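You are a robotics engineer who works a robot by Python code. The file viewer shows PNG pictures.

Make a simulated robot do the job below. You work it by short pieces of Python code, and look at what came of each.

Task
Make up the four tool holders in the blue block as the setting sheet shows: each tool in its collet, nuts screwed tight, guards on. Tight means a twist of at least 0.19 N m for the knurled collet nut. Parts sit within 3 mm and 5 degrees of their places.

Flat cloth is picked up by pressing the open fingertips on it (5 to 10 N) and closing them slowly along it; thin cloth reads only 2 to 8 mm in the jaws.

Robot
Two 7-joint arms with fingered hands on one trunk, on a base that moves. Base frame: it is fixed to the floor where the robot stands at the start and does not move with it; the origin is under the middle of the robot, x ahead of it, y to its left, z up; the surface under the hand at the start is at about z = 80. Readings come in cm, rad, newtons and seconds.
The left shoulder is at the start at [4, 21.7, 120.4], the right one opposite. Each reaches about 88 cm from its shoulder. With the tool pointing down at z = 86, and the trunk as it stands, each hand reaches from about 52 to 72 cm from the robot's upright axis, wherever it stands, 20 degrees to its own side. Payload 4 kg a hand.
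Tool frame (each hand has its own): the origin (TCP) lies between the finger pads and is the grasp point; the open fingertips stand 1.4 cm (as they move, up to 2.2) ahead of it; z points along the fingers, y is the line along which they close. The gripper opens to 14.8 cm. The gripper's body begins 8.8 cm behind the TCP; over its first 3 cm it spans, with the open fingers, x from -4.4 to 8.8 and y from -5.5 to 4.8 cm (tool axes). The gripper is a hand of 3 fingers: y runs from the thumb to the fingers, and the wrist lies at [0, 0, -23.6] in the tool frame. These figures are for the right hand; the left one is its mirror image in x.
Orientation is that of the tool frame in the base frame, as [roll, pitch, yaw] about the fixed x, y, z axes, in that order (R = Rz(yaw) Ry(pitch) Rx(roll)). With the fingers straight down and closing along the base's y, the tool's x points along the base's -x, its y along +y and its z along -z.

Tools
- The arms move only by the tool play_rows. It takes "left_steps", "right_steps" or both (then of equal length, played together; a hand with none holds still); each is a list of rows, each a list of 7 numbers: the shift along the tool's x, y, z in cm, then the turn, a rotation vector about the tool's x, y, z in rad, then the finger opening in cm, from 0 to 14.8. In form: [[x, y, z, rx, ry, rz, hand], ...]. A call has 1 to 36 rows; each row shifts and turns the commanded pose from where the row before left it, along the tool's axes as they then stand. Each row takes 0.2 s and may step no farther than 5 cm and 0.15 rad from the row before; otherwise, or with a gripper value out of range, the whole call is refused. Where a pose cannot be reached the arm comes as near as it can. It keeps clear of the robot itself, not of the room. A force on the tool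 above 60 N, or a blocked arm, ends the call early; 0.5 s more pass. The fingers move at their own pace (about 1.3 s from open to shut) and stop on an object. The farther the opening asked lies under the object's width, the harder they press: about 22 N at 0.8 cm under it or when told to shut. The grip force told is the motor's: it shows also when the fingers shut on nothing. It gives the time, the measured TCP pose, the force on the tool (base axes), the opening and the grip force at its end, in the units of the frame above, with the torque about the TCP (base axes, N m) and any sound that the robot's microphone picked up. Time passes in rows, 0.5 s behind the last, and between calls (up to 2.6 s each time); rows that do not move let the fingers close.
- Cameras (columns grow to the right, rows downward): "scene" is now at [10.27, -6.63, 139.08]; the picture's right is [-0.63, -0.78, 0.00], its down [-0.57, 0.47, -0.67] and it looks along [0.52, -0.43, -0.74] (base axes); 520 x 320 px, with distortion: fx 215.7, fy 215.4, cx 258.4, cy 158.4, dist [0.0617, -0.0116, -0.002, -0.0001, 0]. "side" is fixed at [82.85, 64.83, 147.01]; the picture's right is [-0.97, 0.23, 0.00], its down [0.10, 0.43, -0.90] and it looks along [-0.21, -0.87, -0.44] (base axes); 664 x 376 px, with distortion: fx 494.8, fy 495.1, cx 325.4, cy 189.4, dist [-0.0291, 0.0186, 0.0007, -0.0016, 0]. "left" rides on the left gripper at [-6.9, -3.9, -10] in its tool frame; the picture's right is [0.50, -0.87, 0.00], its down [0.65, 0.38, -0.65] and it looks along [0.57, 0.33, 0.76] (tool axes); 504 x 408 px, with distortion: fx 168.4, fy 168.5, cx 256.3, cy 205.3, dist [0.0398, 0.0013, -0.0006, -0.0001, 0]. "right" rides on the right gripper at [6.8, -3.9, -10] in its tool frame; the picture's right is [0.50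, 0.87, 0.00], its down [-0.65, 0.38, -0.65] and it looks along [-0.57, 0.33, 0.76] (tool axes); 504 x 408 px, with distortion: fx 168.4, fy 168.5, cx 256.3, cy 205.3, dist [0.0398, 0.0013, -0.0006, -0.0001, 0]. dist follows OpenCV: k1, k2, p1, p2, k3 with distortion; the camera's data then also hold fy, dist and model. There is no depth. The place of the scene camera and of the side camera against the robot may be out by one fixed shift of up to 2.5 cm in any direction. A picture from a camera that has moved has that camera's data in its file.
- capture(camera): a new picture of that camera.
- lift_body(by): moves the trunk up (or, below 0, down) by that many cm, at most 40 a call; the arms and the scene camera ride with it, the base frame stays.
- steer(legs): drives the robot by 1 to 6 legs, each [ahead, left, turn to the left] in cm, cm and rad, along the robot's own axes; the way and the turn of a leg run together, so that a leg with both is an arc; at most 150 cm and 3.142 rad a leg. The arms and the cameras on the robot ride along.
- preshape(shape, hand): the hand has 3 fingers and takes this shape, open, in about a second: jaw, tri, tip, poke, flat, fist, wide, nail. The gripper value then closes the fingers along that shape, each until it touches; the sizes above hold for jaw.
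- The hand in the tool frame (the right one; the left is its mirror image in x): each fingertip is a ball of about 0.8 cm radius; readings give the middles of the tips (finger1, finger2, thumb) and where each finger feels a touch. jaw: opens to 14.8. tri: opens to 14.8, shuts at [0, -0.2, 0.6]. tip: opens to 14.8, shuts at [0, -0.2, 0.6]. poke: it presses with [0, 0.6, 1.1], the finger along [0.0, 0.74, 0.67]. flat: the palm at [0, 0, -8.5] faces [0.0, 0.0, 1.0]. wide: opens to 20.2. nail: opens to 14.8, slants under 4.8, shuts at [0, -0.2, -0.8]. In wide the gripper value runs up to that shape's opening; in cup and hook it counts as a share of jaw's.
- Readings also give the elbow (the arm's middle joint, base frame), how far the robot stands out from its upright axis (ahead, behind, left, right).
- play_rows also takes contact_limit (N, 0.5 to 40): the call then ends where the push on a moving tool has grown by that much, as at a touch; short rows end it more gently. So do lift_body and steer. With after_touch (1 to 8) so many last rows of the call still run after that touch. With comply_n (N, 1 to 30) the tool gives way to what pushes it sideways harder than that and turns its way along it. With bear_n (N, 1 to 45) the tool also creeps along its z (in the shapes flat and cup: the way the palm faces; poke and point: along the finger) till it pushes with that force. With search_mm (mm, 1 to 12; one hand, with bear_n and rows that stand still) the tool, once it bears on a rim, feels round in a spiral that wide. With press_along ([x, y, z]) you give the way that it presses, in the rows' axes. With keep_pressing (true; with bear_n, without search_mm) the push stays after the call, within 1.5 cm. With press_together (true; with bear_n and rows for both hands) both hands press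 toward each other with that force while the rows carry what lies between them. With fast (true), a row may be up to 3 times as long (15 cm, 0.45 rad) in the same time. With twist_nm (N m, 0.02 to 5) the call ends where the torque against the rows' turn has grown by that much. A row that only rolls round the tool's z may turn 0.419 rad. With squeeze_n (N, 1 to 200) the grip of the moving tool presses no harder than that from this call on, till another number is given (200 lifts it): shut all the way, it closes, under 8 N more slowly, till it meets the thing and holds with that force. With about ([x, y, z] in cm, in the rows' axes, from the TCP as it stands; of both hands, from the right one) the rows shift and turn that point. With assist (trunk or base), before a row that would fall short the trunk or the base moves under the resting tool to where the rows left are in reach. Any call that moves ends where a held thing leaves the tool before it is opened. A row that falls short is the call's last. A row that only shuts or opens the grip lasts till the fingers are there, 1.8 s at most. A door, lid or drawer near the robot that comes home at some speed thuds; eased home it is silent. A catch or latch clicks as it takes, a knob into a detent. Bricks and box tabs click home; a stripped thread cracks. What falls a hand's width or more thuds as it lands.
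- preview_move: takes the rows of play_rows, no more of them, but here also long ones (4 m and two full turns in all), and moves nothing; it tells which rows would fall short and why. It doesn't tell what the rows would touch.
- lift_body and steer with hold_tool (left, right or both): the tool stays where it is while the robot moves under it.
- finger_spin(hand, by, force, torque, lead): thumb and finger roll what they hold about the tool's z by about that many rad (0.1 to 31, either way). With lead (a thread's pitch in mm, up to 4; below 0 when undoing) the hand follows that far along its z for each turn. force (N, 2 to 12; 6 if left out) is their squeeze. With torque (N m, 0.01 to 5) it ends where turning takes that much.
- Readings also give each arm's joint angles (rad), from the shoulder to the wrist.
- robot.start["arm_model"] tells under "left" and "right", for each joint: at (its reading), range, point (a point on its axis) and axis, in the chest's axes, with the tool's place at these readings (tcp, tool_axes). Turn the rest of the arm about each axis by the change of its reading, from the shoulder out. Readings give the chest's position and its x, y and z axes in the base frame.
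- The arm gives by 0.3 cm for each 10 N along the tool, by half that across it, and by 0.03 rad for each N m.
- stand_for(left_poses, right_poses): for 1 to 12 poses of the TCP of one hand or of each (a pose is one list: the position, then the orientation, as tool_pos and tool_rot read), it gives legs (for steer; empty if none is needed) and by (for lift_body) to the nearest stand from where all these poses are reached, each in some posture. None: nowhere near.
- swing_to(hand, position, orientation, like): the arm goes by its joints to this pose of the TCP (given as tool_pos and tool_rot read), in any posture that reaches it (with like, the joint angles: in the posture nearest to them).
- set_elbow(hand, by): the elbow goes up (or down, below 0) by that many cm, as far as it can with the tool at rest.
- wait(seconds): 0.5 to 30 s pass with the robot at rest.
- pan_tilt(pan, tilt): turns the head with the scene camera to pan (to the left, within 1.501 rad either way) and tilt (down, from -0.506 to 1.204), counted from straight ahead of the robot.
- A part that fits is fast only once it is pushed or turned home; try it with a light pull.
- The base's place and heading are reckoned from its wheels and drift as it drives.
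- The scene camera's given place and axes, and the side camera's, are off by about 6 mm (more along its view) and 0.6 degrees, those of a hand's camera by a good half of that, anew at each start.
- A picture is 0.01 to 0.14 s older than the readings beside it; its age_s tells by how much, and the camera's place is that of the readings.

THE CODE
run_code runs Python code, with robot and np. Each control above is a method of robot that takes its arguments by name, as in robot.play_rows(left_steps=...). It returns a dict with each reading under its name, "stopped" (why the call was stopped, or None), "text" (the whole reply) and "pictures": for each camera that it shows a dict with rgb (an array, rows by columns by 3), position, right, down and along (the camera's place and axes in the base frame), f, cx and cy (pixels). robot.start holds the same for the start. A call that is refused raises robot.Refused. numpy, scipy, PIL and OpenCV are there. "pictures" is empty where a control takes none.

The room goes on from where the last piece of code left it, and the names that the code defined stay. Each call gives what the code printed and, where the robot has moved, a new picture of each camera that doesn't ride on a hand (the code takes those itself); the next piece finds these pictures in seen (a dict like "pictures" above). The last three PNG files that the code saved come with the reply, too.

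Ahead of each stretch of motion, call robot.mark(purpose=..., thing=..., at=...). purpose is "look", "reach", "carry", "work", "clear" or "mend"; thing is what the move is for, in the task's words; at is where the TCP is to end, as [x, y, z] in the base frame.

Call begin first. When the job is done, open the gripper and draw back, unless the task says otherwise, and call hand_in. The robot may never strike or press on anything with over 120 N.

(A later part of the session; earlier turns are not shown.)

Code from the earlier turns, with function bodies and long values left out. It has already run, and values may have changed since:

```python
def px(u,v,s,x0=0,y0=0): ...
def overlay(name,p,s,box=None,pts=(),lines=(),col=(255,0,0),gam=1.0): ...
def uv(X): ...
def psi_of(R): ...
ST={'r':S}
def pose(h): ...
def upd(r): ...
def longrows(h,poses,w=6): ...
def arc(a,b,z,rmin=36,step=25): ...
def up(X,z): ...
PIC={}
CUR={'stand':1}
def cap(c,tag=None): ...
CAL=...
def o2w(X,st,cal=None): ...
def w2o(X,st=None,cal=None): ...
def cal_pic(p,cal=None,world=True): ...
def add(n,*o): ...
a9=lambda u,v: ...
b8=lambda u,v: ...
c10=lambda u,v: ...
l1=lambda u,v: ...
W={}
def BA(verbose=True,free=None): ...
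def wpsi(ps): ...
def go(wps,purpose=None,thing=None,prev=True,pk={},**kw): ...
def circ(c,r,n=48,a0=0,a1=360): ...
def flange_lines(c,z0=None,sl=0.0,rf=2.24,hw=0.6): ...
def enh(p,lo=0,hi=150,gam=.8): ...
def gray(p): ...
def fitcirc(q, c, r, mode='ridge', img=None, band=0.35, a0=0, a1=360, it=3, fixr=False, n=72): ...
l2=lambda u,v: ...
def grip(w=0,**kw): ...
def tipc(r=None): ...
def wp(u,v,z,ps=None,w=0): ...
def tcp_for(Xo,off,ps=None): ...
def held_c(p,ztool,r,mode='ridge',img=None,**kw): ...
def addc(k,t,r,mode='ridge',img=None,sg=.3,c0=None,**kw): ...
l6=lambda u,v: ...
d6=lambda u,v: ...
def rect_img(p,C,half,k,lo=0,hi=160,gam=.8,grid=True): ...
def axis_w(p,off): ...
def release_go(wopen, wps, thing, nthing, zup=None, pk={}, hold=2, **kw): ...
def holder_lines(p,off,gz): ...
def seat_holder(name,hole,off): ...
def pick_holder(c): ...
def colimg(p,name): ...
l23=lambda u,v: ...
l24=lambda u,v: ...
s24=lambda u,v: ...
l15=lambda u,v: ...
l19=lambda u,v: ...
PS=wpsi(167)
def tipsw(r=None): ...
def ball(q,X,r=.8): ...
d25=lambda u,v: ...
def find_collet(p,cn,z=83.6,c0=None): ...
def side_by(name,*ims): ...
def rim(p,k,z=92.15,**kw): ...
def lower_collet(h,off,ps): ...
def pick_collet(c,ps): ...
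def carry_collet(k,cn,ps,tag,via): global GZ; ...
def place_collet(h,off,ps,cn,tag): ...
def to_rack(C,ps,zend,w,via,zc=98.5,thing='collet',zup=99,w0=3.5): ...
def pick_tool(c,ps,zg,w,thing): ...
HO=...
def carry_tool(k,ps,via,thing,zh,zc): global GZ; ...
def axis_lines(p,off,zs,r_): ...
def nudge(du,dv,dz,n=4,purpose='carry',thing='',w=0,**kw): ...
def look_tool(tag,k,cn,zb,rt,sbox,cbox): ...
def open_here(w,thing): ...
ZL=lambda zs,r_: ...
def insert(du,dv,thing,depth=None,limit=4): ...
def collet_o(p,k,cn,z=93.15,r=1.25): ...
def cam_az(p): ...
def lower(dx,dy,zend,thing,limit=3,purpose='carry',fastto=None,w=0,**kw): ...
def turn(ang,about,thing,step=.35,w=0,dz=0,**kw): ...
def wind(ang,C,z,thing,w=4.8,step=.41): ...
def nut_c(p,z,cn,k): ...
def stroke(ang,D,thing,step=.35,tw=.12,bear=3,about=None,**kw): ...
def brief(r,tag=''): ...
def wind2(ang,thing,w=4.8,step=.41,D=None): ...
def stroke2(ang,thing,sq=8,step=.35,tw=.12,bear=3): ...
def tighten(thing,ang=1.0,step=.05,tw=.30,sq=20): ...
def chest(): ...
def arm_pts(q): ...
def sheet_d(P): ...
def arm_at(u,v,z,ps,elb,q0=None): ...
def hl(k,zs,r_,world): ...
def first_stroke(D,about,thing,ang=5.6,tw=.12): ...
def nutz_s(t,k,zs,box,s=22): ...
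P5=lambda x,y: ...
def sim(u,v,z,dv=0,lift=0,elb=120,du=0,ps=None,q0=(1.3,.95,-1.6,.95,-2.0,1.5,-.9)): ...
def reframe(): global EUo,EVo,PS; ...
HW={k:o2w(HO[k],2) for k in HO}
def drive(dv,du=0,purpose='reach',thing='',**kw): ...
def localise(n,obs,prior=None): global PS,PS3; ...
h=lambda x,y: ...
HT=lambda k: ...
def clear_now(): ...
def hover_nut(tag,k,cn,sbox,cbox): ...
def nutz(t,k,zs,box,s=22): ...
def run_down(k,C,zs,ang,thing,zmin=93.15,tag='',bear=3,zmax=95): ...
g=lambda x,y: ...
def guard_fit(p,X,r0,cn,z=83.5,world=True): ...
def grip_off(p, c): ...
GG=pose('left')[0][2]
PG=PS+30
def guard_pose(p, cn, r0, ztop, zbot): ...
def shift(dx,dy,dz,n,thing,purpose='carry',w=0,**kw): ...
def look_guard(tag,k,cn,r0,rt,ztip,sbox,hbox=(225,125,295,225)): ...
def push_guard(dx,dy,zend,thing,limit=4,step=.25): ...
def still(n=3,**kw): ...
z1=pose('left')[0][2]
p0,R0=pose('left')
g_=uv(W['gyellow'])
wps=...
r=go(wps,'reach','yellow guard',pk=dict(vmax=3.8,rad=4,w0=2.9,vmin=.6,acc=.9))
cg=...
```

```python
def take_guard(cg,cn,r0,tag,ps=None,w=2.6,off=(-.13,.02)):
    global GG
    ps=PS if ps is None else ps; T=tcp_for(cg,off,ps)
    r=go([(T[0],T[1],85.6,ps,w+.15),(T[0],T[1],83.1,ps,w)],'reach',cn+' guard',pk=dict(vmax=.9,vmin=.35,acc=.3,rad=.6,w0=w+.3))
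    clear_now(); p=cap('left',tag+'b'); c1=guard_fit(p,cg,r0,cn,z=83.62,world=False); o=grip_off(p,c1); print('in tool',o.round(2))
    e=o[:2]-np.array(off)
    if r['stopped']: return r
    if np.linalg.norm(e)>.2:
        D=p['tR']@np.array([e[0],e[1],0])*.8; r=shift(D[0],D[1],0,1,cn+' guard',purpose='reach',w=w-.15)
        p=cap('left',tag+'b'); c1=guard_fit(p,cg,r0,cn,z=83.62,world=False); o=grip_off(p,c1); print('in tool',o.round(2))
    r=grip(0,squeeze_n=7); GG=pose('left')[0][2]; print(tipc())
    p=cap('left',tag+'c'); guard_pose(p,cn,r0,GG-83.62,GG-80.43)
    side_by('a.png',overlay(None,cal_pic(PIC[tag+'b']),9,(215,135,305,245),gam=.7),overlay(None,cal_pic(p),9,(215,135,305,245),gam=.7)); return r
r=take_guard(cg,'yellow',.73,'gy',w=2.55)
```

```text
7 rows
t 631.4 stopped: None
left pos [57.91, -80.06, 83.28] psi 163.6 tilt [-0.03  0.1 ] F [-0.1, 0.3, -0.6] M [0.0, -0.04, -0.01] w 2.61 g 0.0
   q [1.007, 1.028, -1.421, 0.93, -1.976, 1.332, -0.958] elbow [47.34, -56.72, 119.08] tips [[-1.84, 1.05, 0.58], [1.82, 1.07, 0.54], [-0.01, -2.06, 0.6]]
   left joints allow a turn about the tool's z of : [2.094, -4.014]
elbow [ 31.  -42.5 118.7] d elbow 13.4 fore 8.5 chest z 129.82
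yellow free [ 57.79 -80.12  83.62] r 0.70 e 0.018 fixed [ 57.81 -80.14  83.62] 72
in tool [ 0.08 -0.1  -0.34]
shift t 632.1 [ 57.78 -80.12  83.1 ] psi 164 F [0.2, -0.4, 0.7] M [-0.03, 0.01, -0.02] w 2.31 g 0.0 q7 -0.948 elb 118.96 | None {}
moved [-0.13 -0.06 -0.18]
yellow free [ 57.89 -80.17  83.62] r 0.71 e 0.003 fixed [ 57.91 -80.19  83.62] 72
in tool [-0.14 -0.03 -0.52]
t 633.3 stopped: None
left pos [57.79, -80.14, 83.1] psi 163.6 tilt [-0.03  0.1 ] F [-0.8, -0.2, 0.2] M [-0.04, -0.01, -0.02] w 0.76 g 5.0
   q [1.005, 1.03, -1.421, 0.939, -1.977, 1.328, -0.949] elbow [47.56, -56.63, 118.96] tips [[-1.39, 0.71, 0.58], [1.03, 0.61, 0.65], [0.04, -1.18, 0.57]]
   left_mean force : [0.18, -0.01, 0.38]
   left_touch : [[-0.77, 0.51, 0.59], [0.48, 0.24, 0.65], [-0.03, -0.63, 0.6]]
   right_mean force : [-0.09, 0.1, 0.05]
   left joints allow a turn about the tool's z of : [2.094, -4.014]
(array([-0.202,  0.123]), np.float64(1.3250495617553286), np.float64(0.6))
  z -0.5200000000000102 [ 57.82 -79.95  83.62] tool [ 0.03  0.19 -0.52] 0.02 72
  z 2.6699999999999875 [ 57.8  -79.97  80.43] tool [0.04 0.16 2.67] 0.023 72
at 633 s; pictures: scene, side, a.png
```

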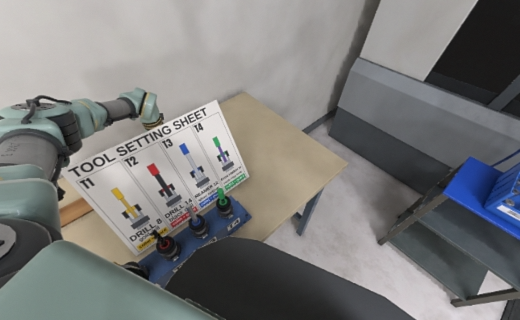

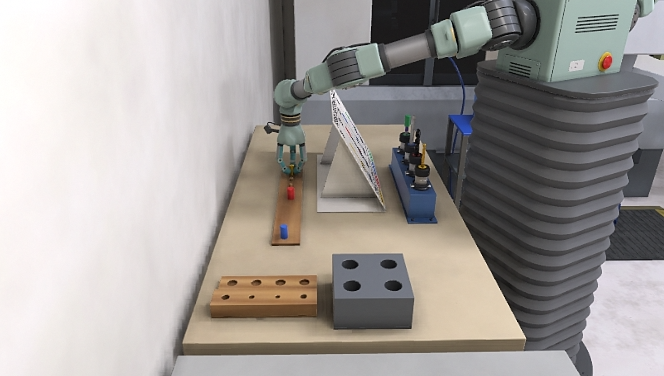

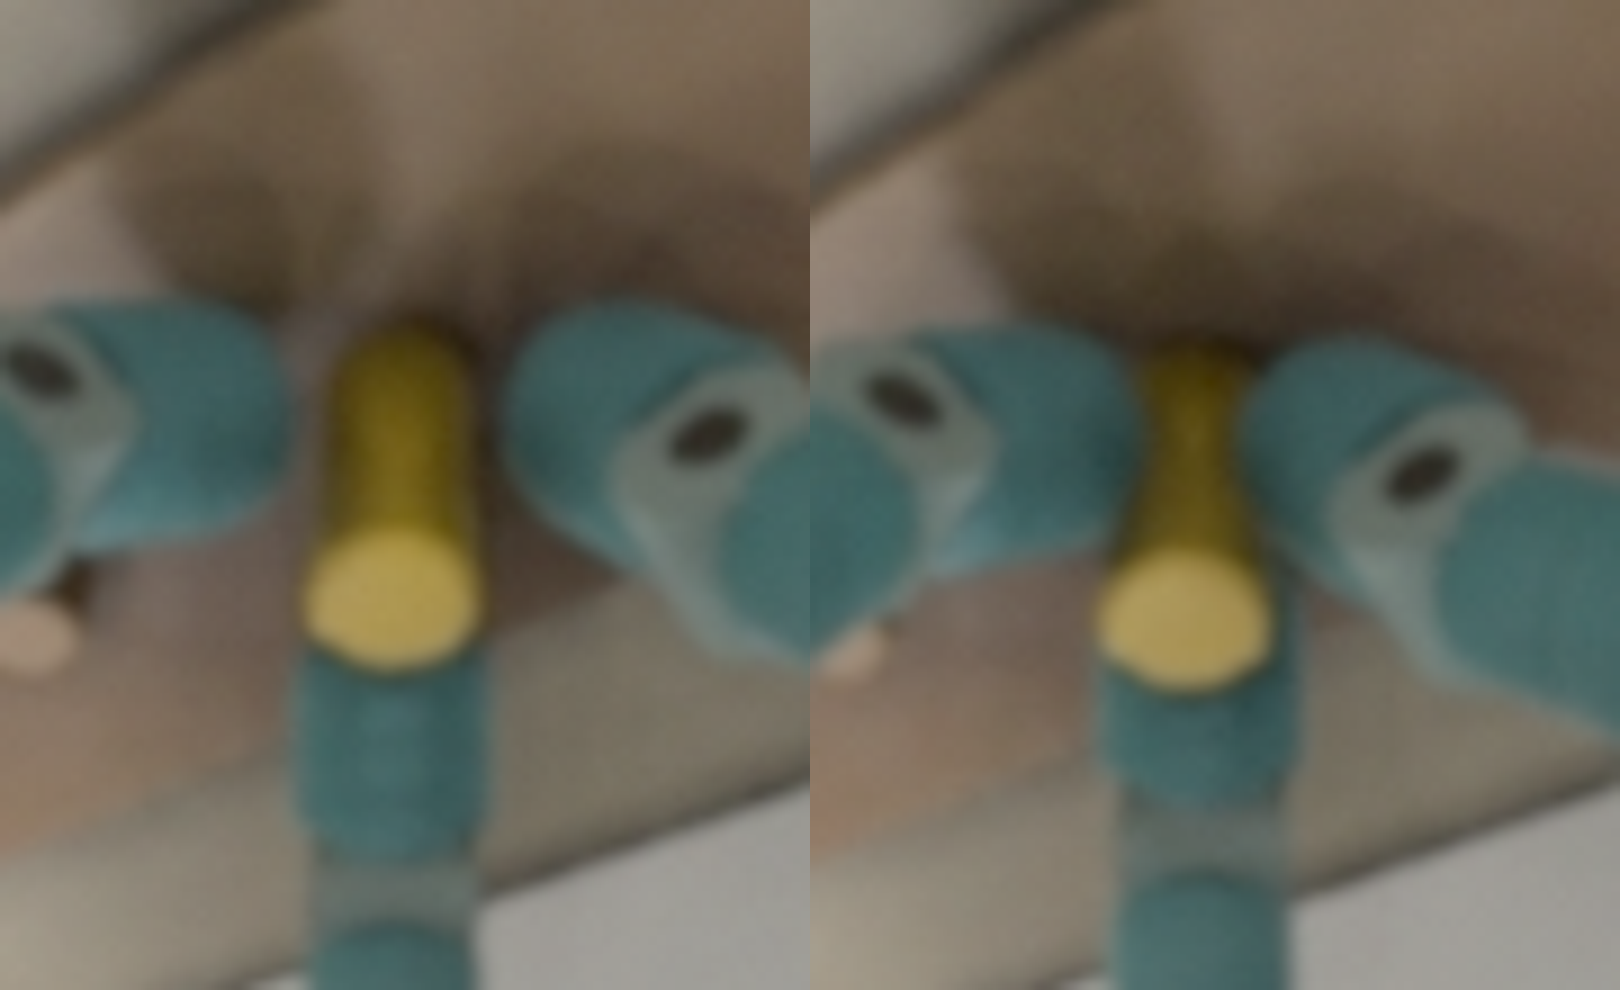

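```python
c,Rc=chest(); Pn=arm_pts(np.array(ST['r']['left_joint angles'])); SH0=Pn[1].copy(); print(SH0)
for lift in (0,-4,-7):
  for sv in (-12.5,-14):
    dv=sv-SH0[1]; out=[]
    for de in (-13,-10,10):
        e,q,P,d1,d2,d3=sim(46.85,-45.7,83.1,dv,lift,SH0[2]+lift*.5+de); out.append('e%.1f q4 %.2f elb %s d %.1f'%(e,q[3],P[3].round(0),d3))
    e,q,P,*_=sim(11,-38.8,104.3,dv,lift,SH0[2]+lift-5,q0=(1.4,.85,-1.4,2.29,-2.3,2.0,.2)); e2,q2,P2,d1,d2,d3=sim(11,-55.8,101.7,dv,lift,SH0[2]+lift-5,q0=(1.4,.85,-1.4,2.0,-2.3,2.0,.2))
    print(lift,sv,'red',' | '.join(out),'|| T1 e%.1f q4 %.2f q6 %.2f'%(e,q[3],q[5]),'|| T3',P2[3].round(0),round(d2,1))
```

```text
[ -3.752 -39.25  129.85 ]
0 -12.5 red e0.2 q4 0.19 elb [ 25. -31. 117.] d 5.9 | e0.2 q4 0.19 elb [ 25. -31. 117.] d 6.0 | e0.2 q4 0.23 elb [ 25. -31. 117.] d 6.7 || T1 e0.0 q4 2.39 q6 2.08 || T3 [ 26. -33. 125.] 21.4
0 -14 red e0.0 q4 0.45 elb [ 27. -29. 117.] d 6.8 | e0.0 q4 0.45 elb [ 28. -29. 118.] d 7.5 | e0.0 q4 0.46 elb [ 27. -31. 120.] d 8.3 || T1 e0.0 q4 2.44 q6 2.08 || T3 [ 27. -33. 125.] 21.1
-4 -12.5 red e0.0 q4 0.56 elb [ 28. -27. 115.] d 6.6 | e0.0 q4 0.56 elb [ 29. -27. 117.] d 7.4 | e0.0 q4 0.57 elb [ 28. -30. 120.] d 8.4 || T1 e0.0 q4 2.39 q6 2.29 || T3 [ 26. -33. 121.] 18.2
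-4 -14 red e0.0 q4 0.68 elb [ 29. -26. 115.] d 7.0 | e0.0 q4 0.68 elb [ 30. -26. 117.] d 7.9 | e0.0 q4 0.68 elb [ 29. -30. 121.] d 9.0 || T1 e0.0 q4 2.44 q6 2.29 || T3 [ 27. -33. 121.] 17.7
-7 -12.5 red e0.0 q4 0.68 elb [ 29. -25. 114.] d 6.8 | e0.0 q4 0.68 elb [ 30. -26. 116.] d 7.6 | e0.0 q4 0.69 elb [ 29. -29. 120.] d 8.6 || T1 e0.0 q4 2.38 q6 2.46 || T3 [ 26. -33. 118.] 16.0
-7 -14 red e0.0 q4 0.78 elb [ 30. -24. 114.] d 7.1 | e0.0 q4 0.78 elb [ 31. -25. 116.] d 7.9 | e0.0 q4 0.78 elb [ 30. -29. 121.] d 9.1 || T1 e0.0 q4 2.43 q6 2.46 || T3 [ 27. -34. 118.] 15.5
at 633 s; pictures: none, as the robot has not moved
```

```python
p0,_=pose('left')
wps=[(p0[0],p0[1],88.5,PS,0),(p0[0],p0[1],113,PS+8,0),wp(27,-63.5,113,PS+20,0),wp(13,-64.2,111.5,PS+30,0)]
r=go(wps,'carry','yellow guard',pk=dict(vmax=3.6,rad=4.0,vmin=.4,acc=.7),squeeze_n=10)
if r and not r['stopped']:
    r=drive(25.3,purpose='carry',thing='yellow guard')
if r and not r['stopped']:
    p0,_=pose('left'); robot.mark(purpose='carry',thing='yellow guard',at=[float(round(x,2)) for x in p0-[0,0,5]])
    r=upd(robot.lift_body(by=-5)); brief(r,'lower')
CAL['st'][5]=CAL['st'][4].copy(); CUR['stand']=5
p=cap('left','b5'); s=cap('scene','sb5'); d=cap('side','db5')
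names=['sheetTL','sheetTR','sheetBL','blkFL','blkFR','blkBL','gblue','gred','stripcorner']
pts=[W[n] for n in names]; Ls=[circ(HW[k]+[0,0,.1],1.0) for k in HW]
side_by('a.png',overlay(None,cal_pic(p),5,(130,60,480,260),gam=.8,pts=pts,lines=Ls))
side_by('b.png',overlay(None,cal_pic(s),8,(100,50,315,230),gam=.8,pts=pts,lines=Ls))
```

```text
23 rows
t 639.3 stopped: None
left pos [24.44, -72.55, 111.17] psi -166.8 tilt [ 0.08 -0.08] F [-0.6, -0.1, 0.0] M [-0.02, -0.04, -0.01] w 0.7 g 9.7
   q [1.485, 1.045, -1.255, 2.403, -2.203, 2.204, 0.634] elbow [48.29, -59.42, 129.17] tips [[-1.18, 0.72, 0.58], [0.9, 0.56, 0.59], [0.04, -1.18, 0.57]]
   left_touch : [[-0.84, 0.38, 0.67], [0.42, 0.25, 0.58], [-0.1, -0.69, 0.57]]
   left joints allow a turn about the tool's z of : [3.84, -2.793]
leg [-22.628516187482507, 11.315487402354446, 0.0]
drive t 642.0 [ 31.2  -48.65 111.21] psi -167 F [0.6, -0.4, 0.2] M [-0.04, -0.03, 0.01] w 0.7 g 9.8 q7 0.634 elb 129.21 | None {}
odo moved -0.19 24.99 -0.007
lower t 643.4 [ 31.37 -48.44 106.11] psi -167 F [-0.9, -0.5, 0.1] M [0.04, -0.03, -0.01] w 0.8 g 9.8 q7 0.634 elb 124.4 | None {}
at 643 s; pictures: scene, side, a.png, b.png
```

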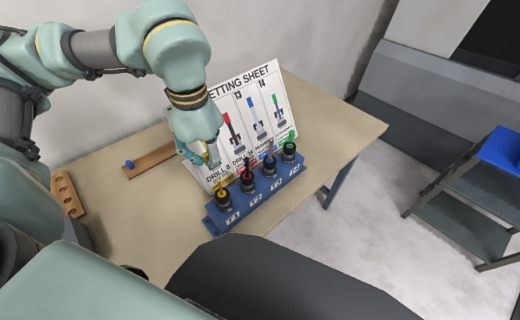

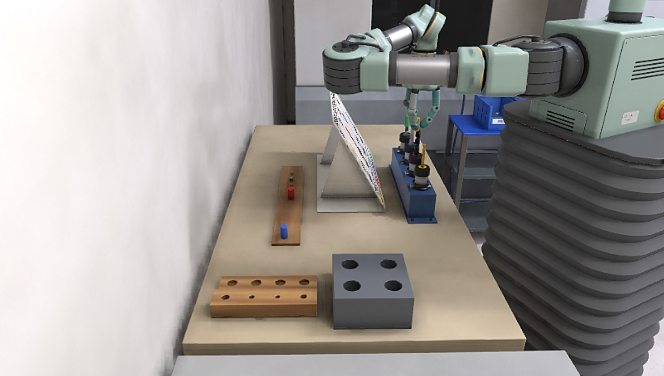

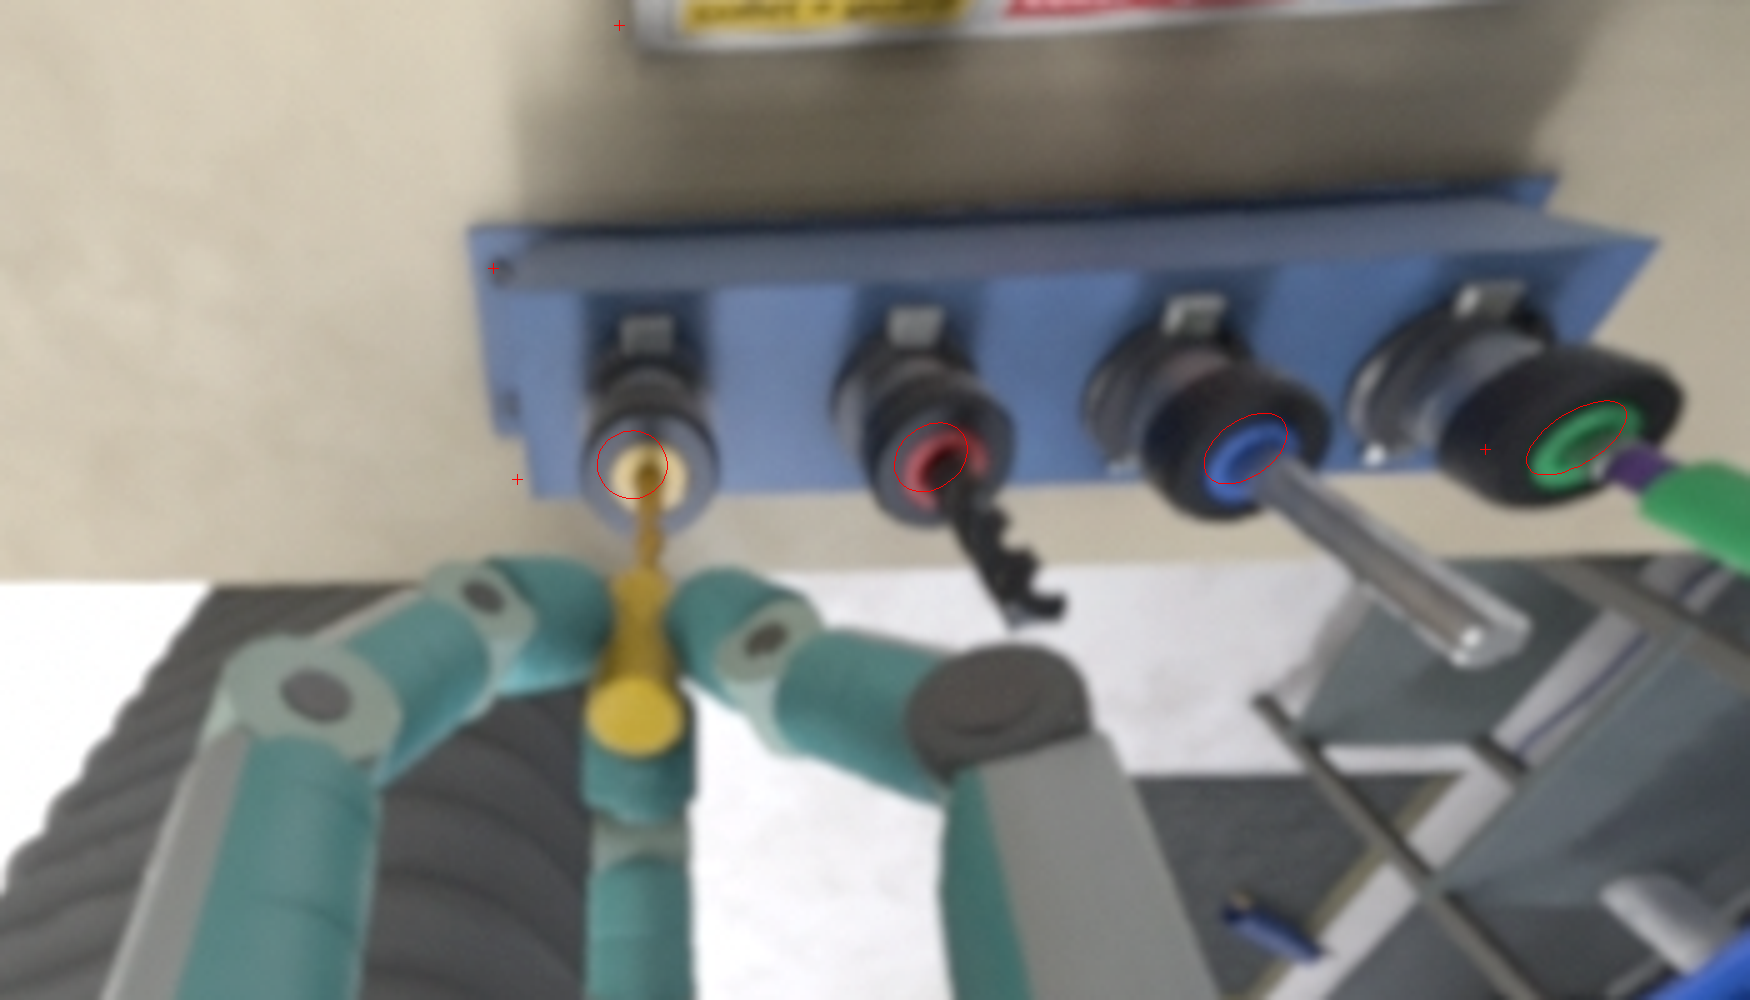

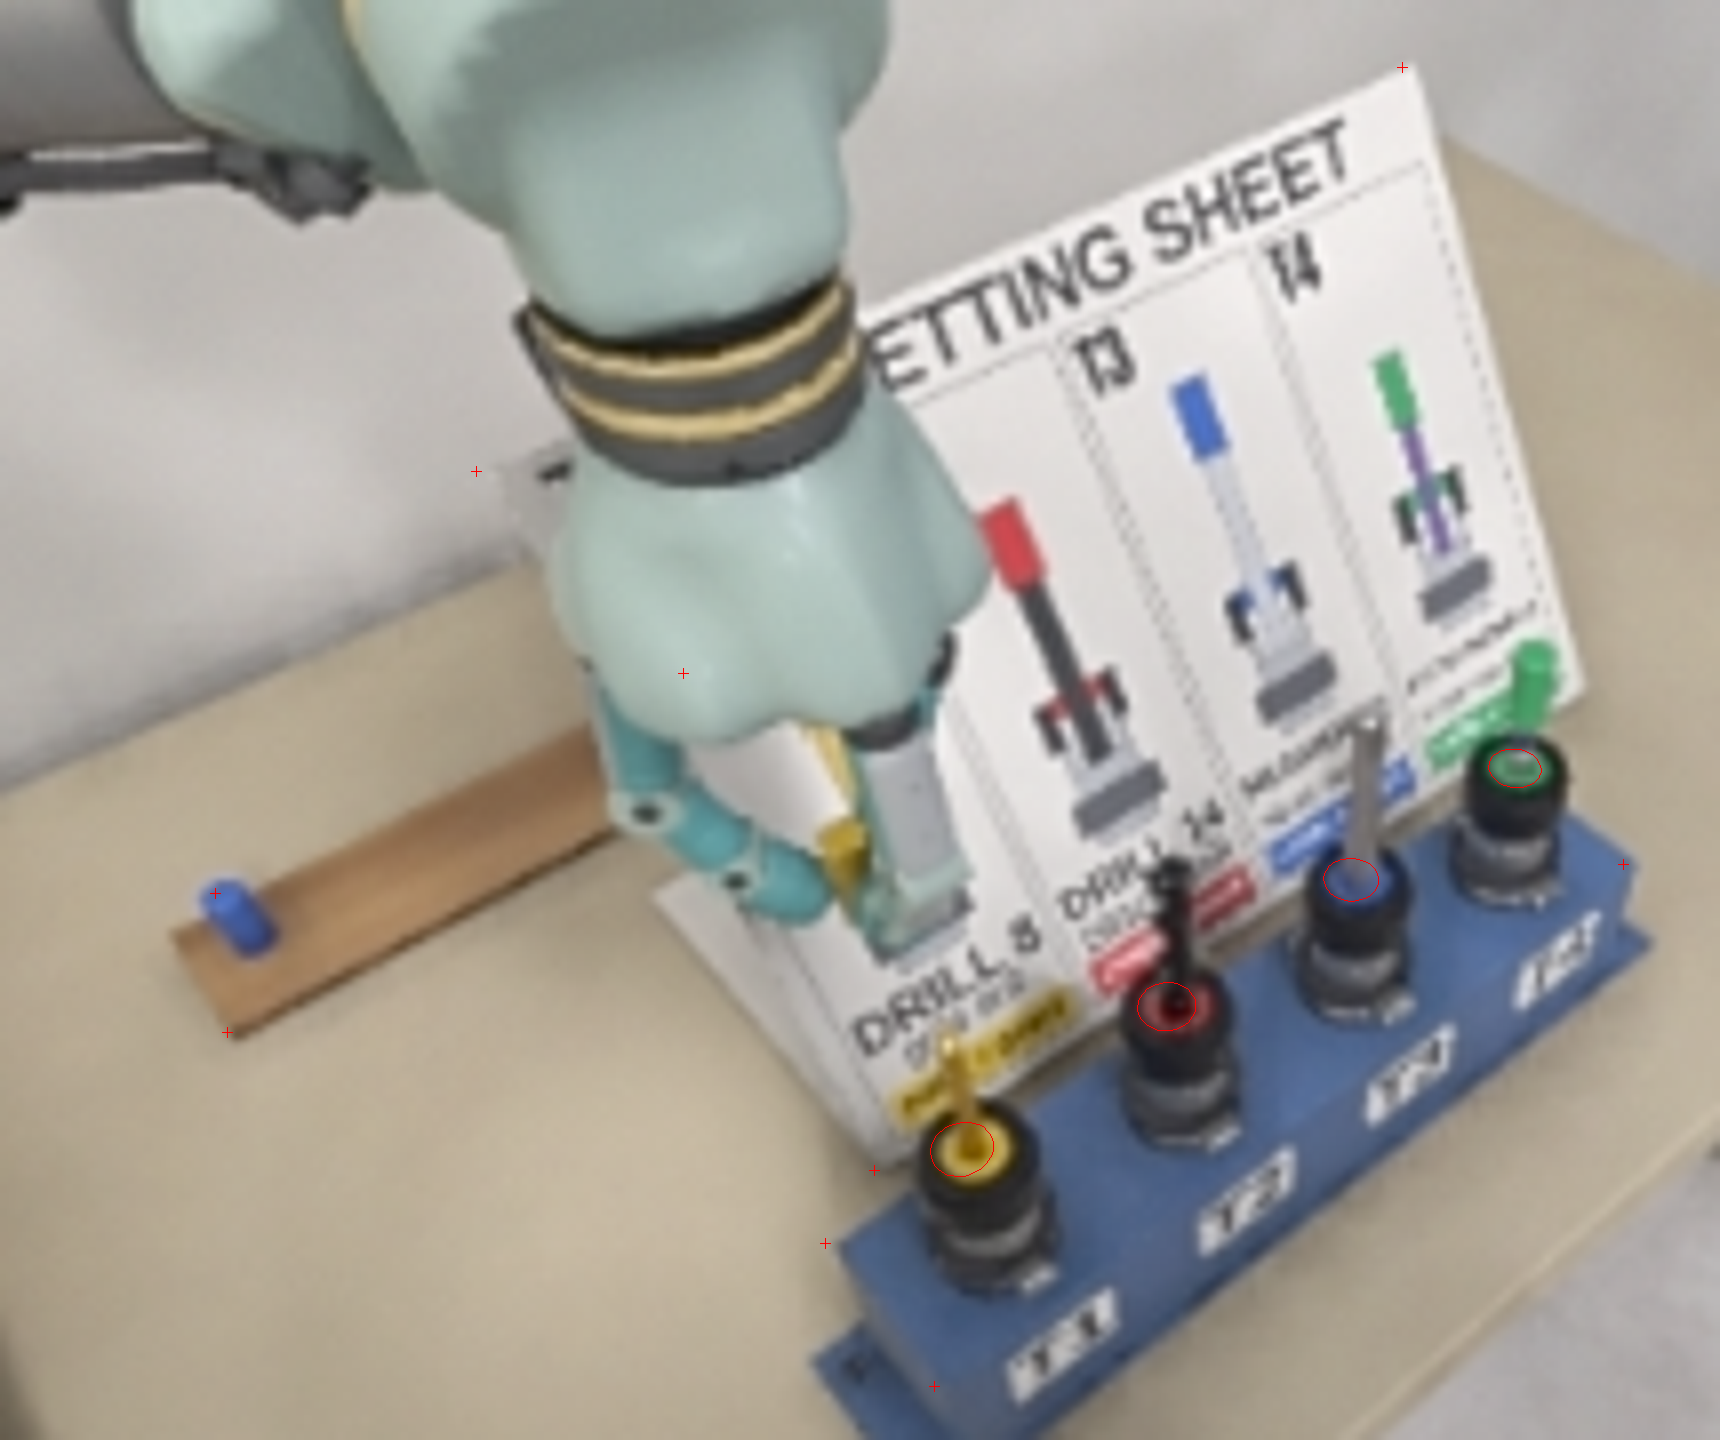

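```python
p=PIC['b5']; s=PIC['sb5']; h5=lambda x,y:px(x,y,5,130,60); g=lambda x,y:px(x,y,8,100,50)
localise(5,[(p,HT('T1'),h5(650,477),.6),(p,HT('T2'),h5(945,466),.6),(p,HT('T3'),h5(1250,462),.7),(p,HT('T4'),h5(1585,447),1),(p,W['sheetBL'],h5(640,52),1.5),
 (s,W['sheetTR'],g(1413,62),1),(s,W['gblue'],g(223,898),1),(s,W['stripcorner'],g(233,1040),1),(s,HT('T1'),g(972,1148),1),(s,HT('T2'),g(1178,1003),1),(s,HT('T4'),g(1517,770),1),(s,W['blkBL'],g(838,1247),1)])
top,bot=guard_pose(p,'yellow',.73,GG-83.62,GG-80.43); offg=grip_off(p,bot)[:2]
PG=PS+30; T=tcp_for(HO['T1'],offg,PG); print(T,pose('left')[0],arm_pts(np.array(ST['r']['left_joint angles']))[1])
r=go([(T[0],T[1],105.3,PG,0),(T[0],T[1],104.3,PG,0)],'carry','yellow guard',pk=dict(vmax=1.0,rad=1,vmin=.35,acc=.3))
if r: bot,cc=look_guard('gyd','T1','yellow',.73,.4,99.5,(408,115,440,160),hbox=(225,110,295,220))
```

```text
[-1.184 -0.031  0.053] [[-1.1, 0.2], [-0.8, 1.0], [1.6, -0.9], [0.1, 0.0], [-1.2, -1.6], [-0.3, 0.6], [0.3, -0.2], [0.6, -0.6], [0.9, 0.1], [0.5, 0.4], [1.2, -0.5], [0.4, -0.4]]
  z -0.5200000000000102 [ 31.19 -48.34 106.63] tool [ 0.15  0.14 -0.52] 0.003 72
  z 2.6699999999999875 [ 31.16 -48.45 103.44] tool [0.21 0.04 2.67] 0.016 72
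[ 29.26  -47.989  93.15 ] [ 31.37 -48.44 106.11] [ -3.302 -13.653 125.058]
6 rows
t 645.3 stopped: None
left pos [29.09, -48.01, 104.21] psi -166.2 tilt [ 0.12 -0.01] F [0.6, 0.8, 1.1] M [0.0, 0.0, -0.01] w 0.81 g 10.2
   q [1.428, 0.988, -1.264, 2.447, -2.246, 2.185, 0.744] elbow [54.24, -36.78, 122.75] tips [[-1.18, 0.72, 0.58], [0.94, 0.53, 0.6], [0.04, -1.18, 0.57]]
   left_touch : [[-0.73, 0.43, 0.61], [0.52, 0.12, 0.65], [-0.1, -0.72, 0.62]]
   left joints allow a turn about the tool's z of : [4.014, -2.618]
  z -0.5200000000000102 [ 29.14 -47.84 104.73] tool [-0.09  0.16 -0.52] 0.002 72
  z 2.6699999999999875 [ 29.2  -47.86 101.54] tool [-0.13  0.12  2.67] 0.014 72
collet [ 28.98 -48.    93.25] 1.09 0.021 mouth->collet [-0.22 -0.14]
at 645 s; pictures: scene, side, a.png, b.png
```

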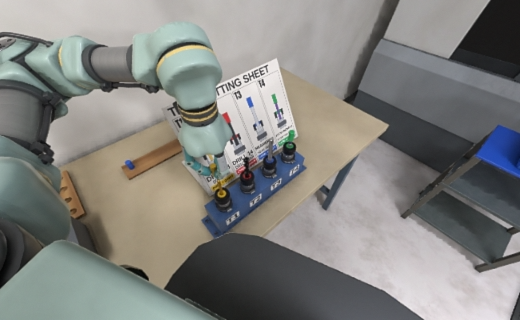

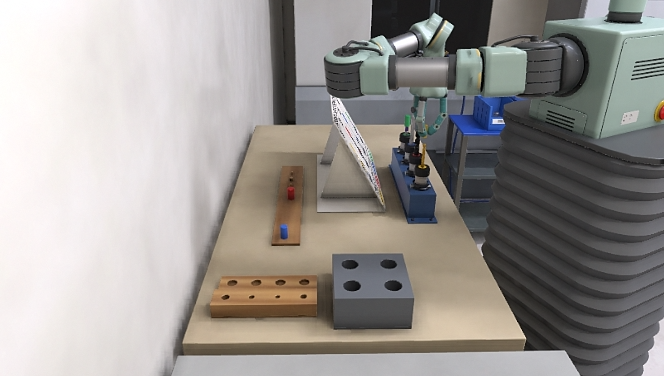

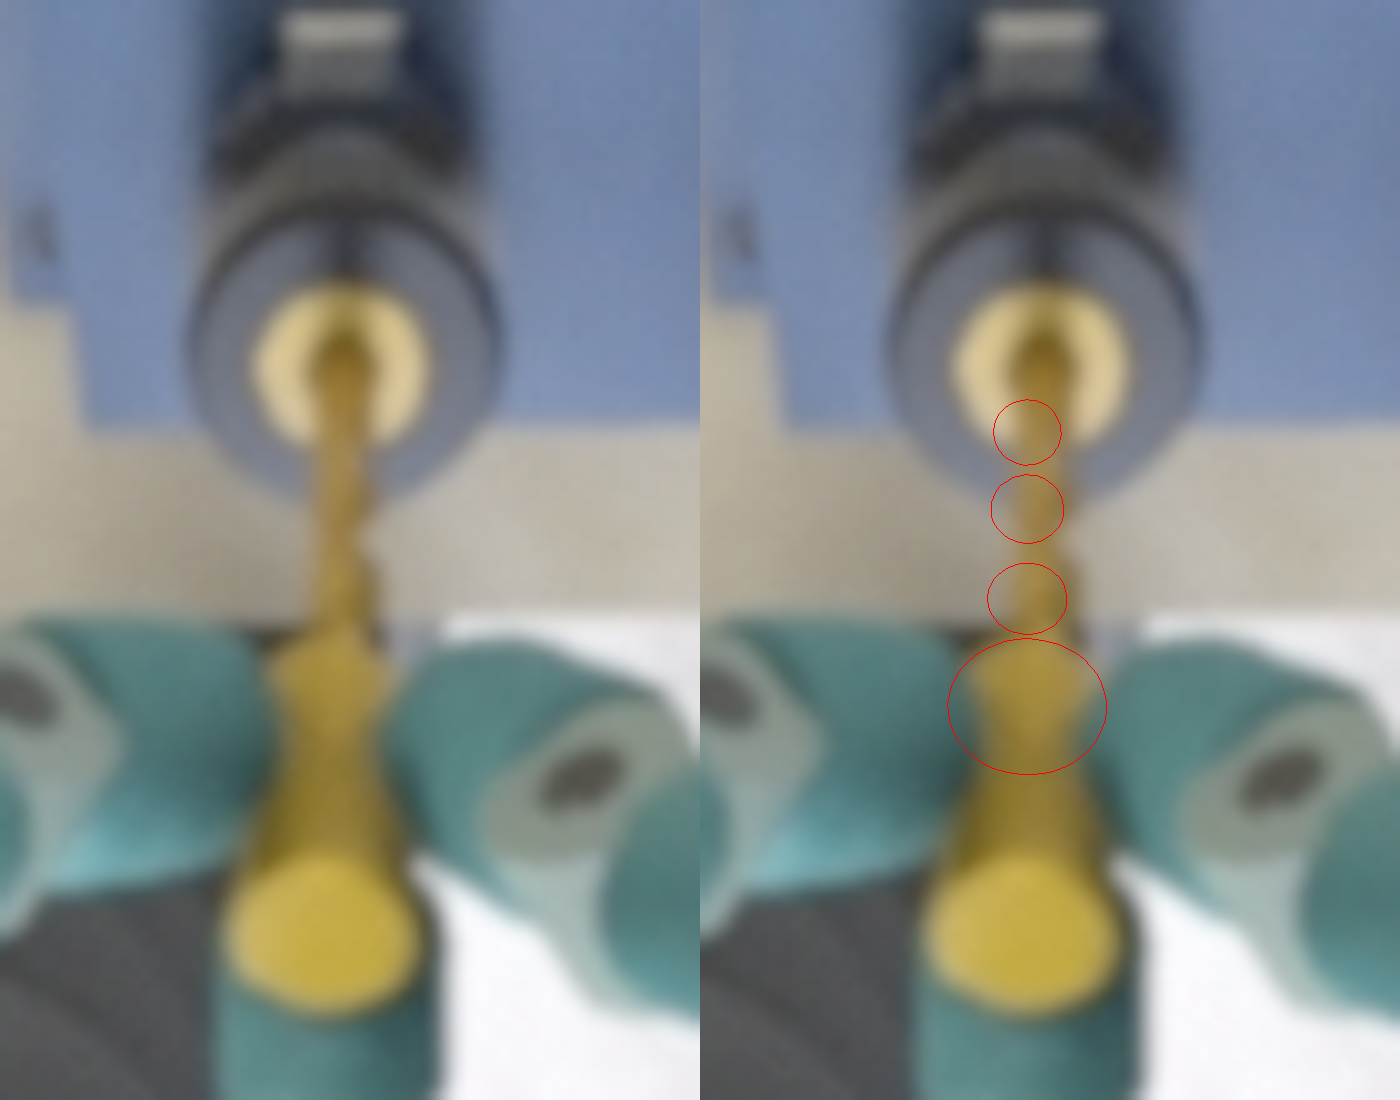

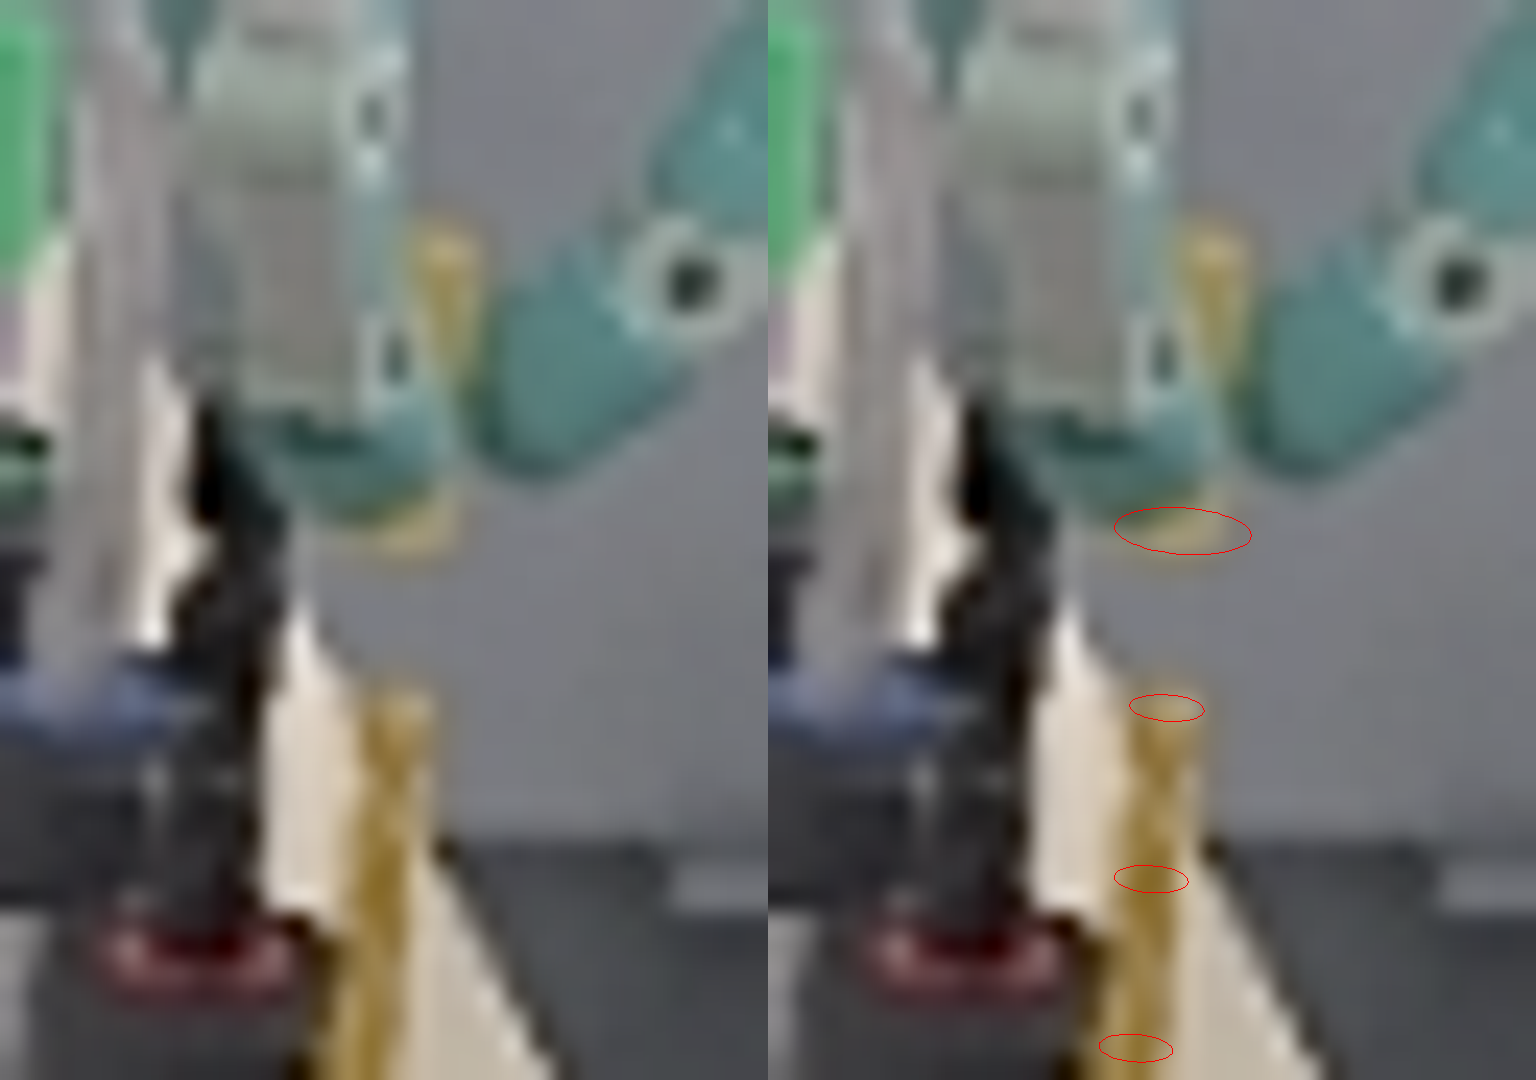

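```python
import inspect
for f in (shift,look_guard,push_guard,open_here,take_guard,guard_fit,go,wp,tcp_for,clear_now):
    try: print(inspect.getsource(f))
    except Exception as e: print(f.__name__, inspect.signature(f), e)
print(pose())
```

```text
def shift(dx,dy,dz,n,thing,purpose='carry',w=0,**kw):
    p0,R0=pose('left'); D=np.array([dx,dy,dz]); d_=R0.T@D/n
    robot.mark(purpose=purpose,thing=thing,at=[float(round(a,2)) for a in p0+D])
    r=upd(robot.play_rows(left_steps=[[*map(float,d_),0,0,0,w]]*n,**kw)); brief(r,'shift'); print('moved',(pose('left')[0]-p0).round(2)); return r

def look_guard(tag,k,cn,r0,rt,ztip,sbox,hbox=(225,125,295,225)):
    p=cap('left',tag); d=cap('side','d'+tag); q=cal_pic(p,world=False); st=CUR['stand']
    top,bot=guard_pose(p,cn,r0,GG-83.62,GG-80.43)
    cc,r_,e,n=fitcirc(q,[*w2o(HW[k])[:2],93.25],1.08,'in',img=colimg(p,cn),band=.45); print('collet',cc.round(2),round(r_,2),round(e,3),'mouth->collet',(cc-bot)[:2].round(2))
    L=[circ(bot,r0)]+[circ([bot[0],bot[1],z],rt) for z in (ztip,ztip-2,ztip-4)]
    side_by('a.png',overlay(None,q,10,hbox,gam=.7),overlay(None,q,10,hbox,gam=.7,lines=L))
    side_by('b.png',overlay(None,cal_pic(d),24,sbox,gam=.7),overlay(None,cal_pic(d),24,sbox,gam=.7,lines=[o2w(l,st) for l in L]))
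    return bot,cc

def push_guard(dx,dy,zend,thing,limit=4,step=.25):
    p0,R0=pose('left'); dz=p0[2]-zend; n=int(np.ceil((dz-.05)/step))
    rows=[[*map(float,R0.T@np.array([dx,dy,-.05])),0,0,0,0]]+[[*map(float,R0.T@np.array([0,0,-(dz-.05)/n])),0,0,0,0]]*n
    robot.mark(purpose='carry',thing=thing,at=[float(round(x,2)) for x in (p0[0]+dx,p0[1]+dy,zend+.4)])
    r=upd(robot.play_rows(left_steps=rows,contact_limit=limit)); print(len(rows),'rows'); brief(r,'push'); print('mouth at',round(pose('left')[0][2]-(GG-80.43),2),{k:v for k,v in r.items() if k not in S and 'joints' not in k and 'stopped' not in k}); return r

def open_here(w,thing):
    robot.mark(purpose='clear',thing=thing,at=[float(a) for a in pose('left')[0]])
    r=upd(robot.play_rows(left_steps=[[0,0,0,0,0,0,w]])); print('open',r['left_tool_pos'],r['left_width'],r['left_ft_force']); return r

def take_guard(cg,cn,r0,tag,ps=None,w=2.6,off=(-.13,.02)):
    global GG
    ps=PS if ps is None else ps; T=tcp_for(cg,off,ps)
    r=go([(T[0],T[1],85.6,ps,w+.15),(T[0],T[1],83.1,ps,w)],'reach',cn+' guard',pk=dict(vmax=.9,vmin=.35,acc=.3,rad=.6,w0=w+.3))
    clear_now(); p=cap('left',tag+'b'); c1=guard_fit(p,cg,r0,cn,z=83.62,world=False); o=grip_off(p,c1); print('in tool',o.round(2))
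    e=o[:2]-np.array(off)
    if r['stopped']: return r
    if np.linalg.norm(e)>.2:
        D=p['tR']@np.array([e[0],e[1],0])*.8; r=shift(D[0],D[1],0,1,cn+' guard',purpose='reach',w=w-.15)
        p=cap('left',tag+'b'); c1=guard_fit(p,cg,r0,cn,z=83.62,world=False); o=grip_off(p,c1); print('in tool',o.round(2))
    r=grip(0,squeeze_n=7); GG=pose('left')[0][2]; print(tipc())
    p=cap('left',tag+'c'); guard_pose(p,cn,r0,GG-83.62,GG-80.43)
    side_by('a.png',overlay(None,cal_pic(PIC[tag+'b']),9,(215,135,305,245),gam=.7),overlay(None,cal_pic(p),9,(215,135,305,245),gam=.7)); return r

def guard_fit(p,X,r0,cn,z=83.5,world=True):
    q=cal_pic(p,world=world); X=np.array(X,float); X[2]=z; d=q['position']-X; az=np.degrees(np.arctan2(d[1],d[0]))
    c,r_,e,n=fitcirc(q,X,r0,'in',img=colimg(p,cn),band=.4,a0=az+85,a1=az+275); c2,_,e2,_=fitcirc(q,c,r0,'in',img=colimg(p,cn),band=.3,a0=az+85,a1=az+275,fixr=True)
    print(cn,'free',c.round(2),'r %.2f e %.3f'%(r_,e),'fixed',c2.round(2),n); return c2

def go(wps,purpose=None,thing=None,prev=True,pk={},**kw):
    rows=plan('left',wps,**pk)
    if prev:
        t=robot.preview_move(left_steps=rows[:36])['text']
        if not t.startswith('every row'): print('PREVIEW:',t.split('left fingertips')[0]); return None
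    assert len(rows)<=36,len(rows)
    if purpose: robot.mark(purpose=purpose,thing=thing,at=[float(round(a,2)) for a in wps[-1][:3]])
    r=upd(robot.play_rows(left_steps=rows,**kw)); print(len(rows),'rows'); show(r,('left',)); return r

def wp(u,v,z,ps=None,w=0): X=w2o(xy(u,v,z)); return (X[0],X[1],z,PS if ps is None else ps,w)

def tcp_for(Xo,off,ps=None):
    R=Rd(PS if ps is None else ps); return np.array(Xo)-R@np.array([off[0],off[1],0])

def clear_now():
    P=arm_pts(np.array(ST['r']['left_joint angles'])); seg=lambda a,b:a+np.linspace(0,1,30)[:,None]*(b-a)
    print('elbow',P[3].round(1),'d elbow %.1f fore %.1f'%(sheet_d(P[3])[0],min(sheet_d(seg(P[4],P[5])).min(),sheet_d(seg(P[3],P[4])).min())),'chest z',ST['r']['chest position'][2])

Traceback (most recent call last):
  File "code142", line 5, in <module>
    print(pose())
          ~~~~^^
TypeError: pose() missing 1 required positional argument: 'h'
at 645 s; pictures: none, as the robot has not moved
```

```python
shift(-0.23,-0.13,-1.6,4,'yellow guard')
bot,cc=look_guard('gye','T1','yellow',.73,.4,99.55,(408,115,440,160))
```

```text
shift t 646.7 [ 28.78 -48.16 102.78] psi -166 F [0.3, -0.1, 0.2] M [-0.03, 0.0, -0.02] w 0.64 g 9.8 q7 0.766 elb 121.74 | None {}
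moved [-0.31 -0.15 -1.43]
  z -0.5200000000000102 [ 28.93 -48.06 103.3 ] tool [-0.17  0.06 -0.52] 0.018 72
  z 2.6699999999999875 [ 28.9  -47.93 100.11] tool [-0.17  0.2   2.67] 0.03 72
collet [ 28.97 -47.91  93.25] 1.09 0.022 mouth->collet [0.07 0.02]
at 647 s; pictures: scene, side, a.png, b.png
```

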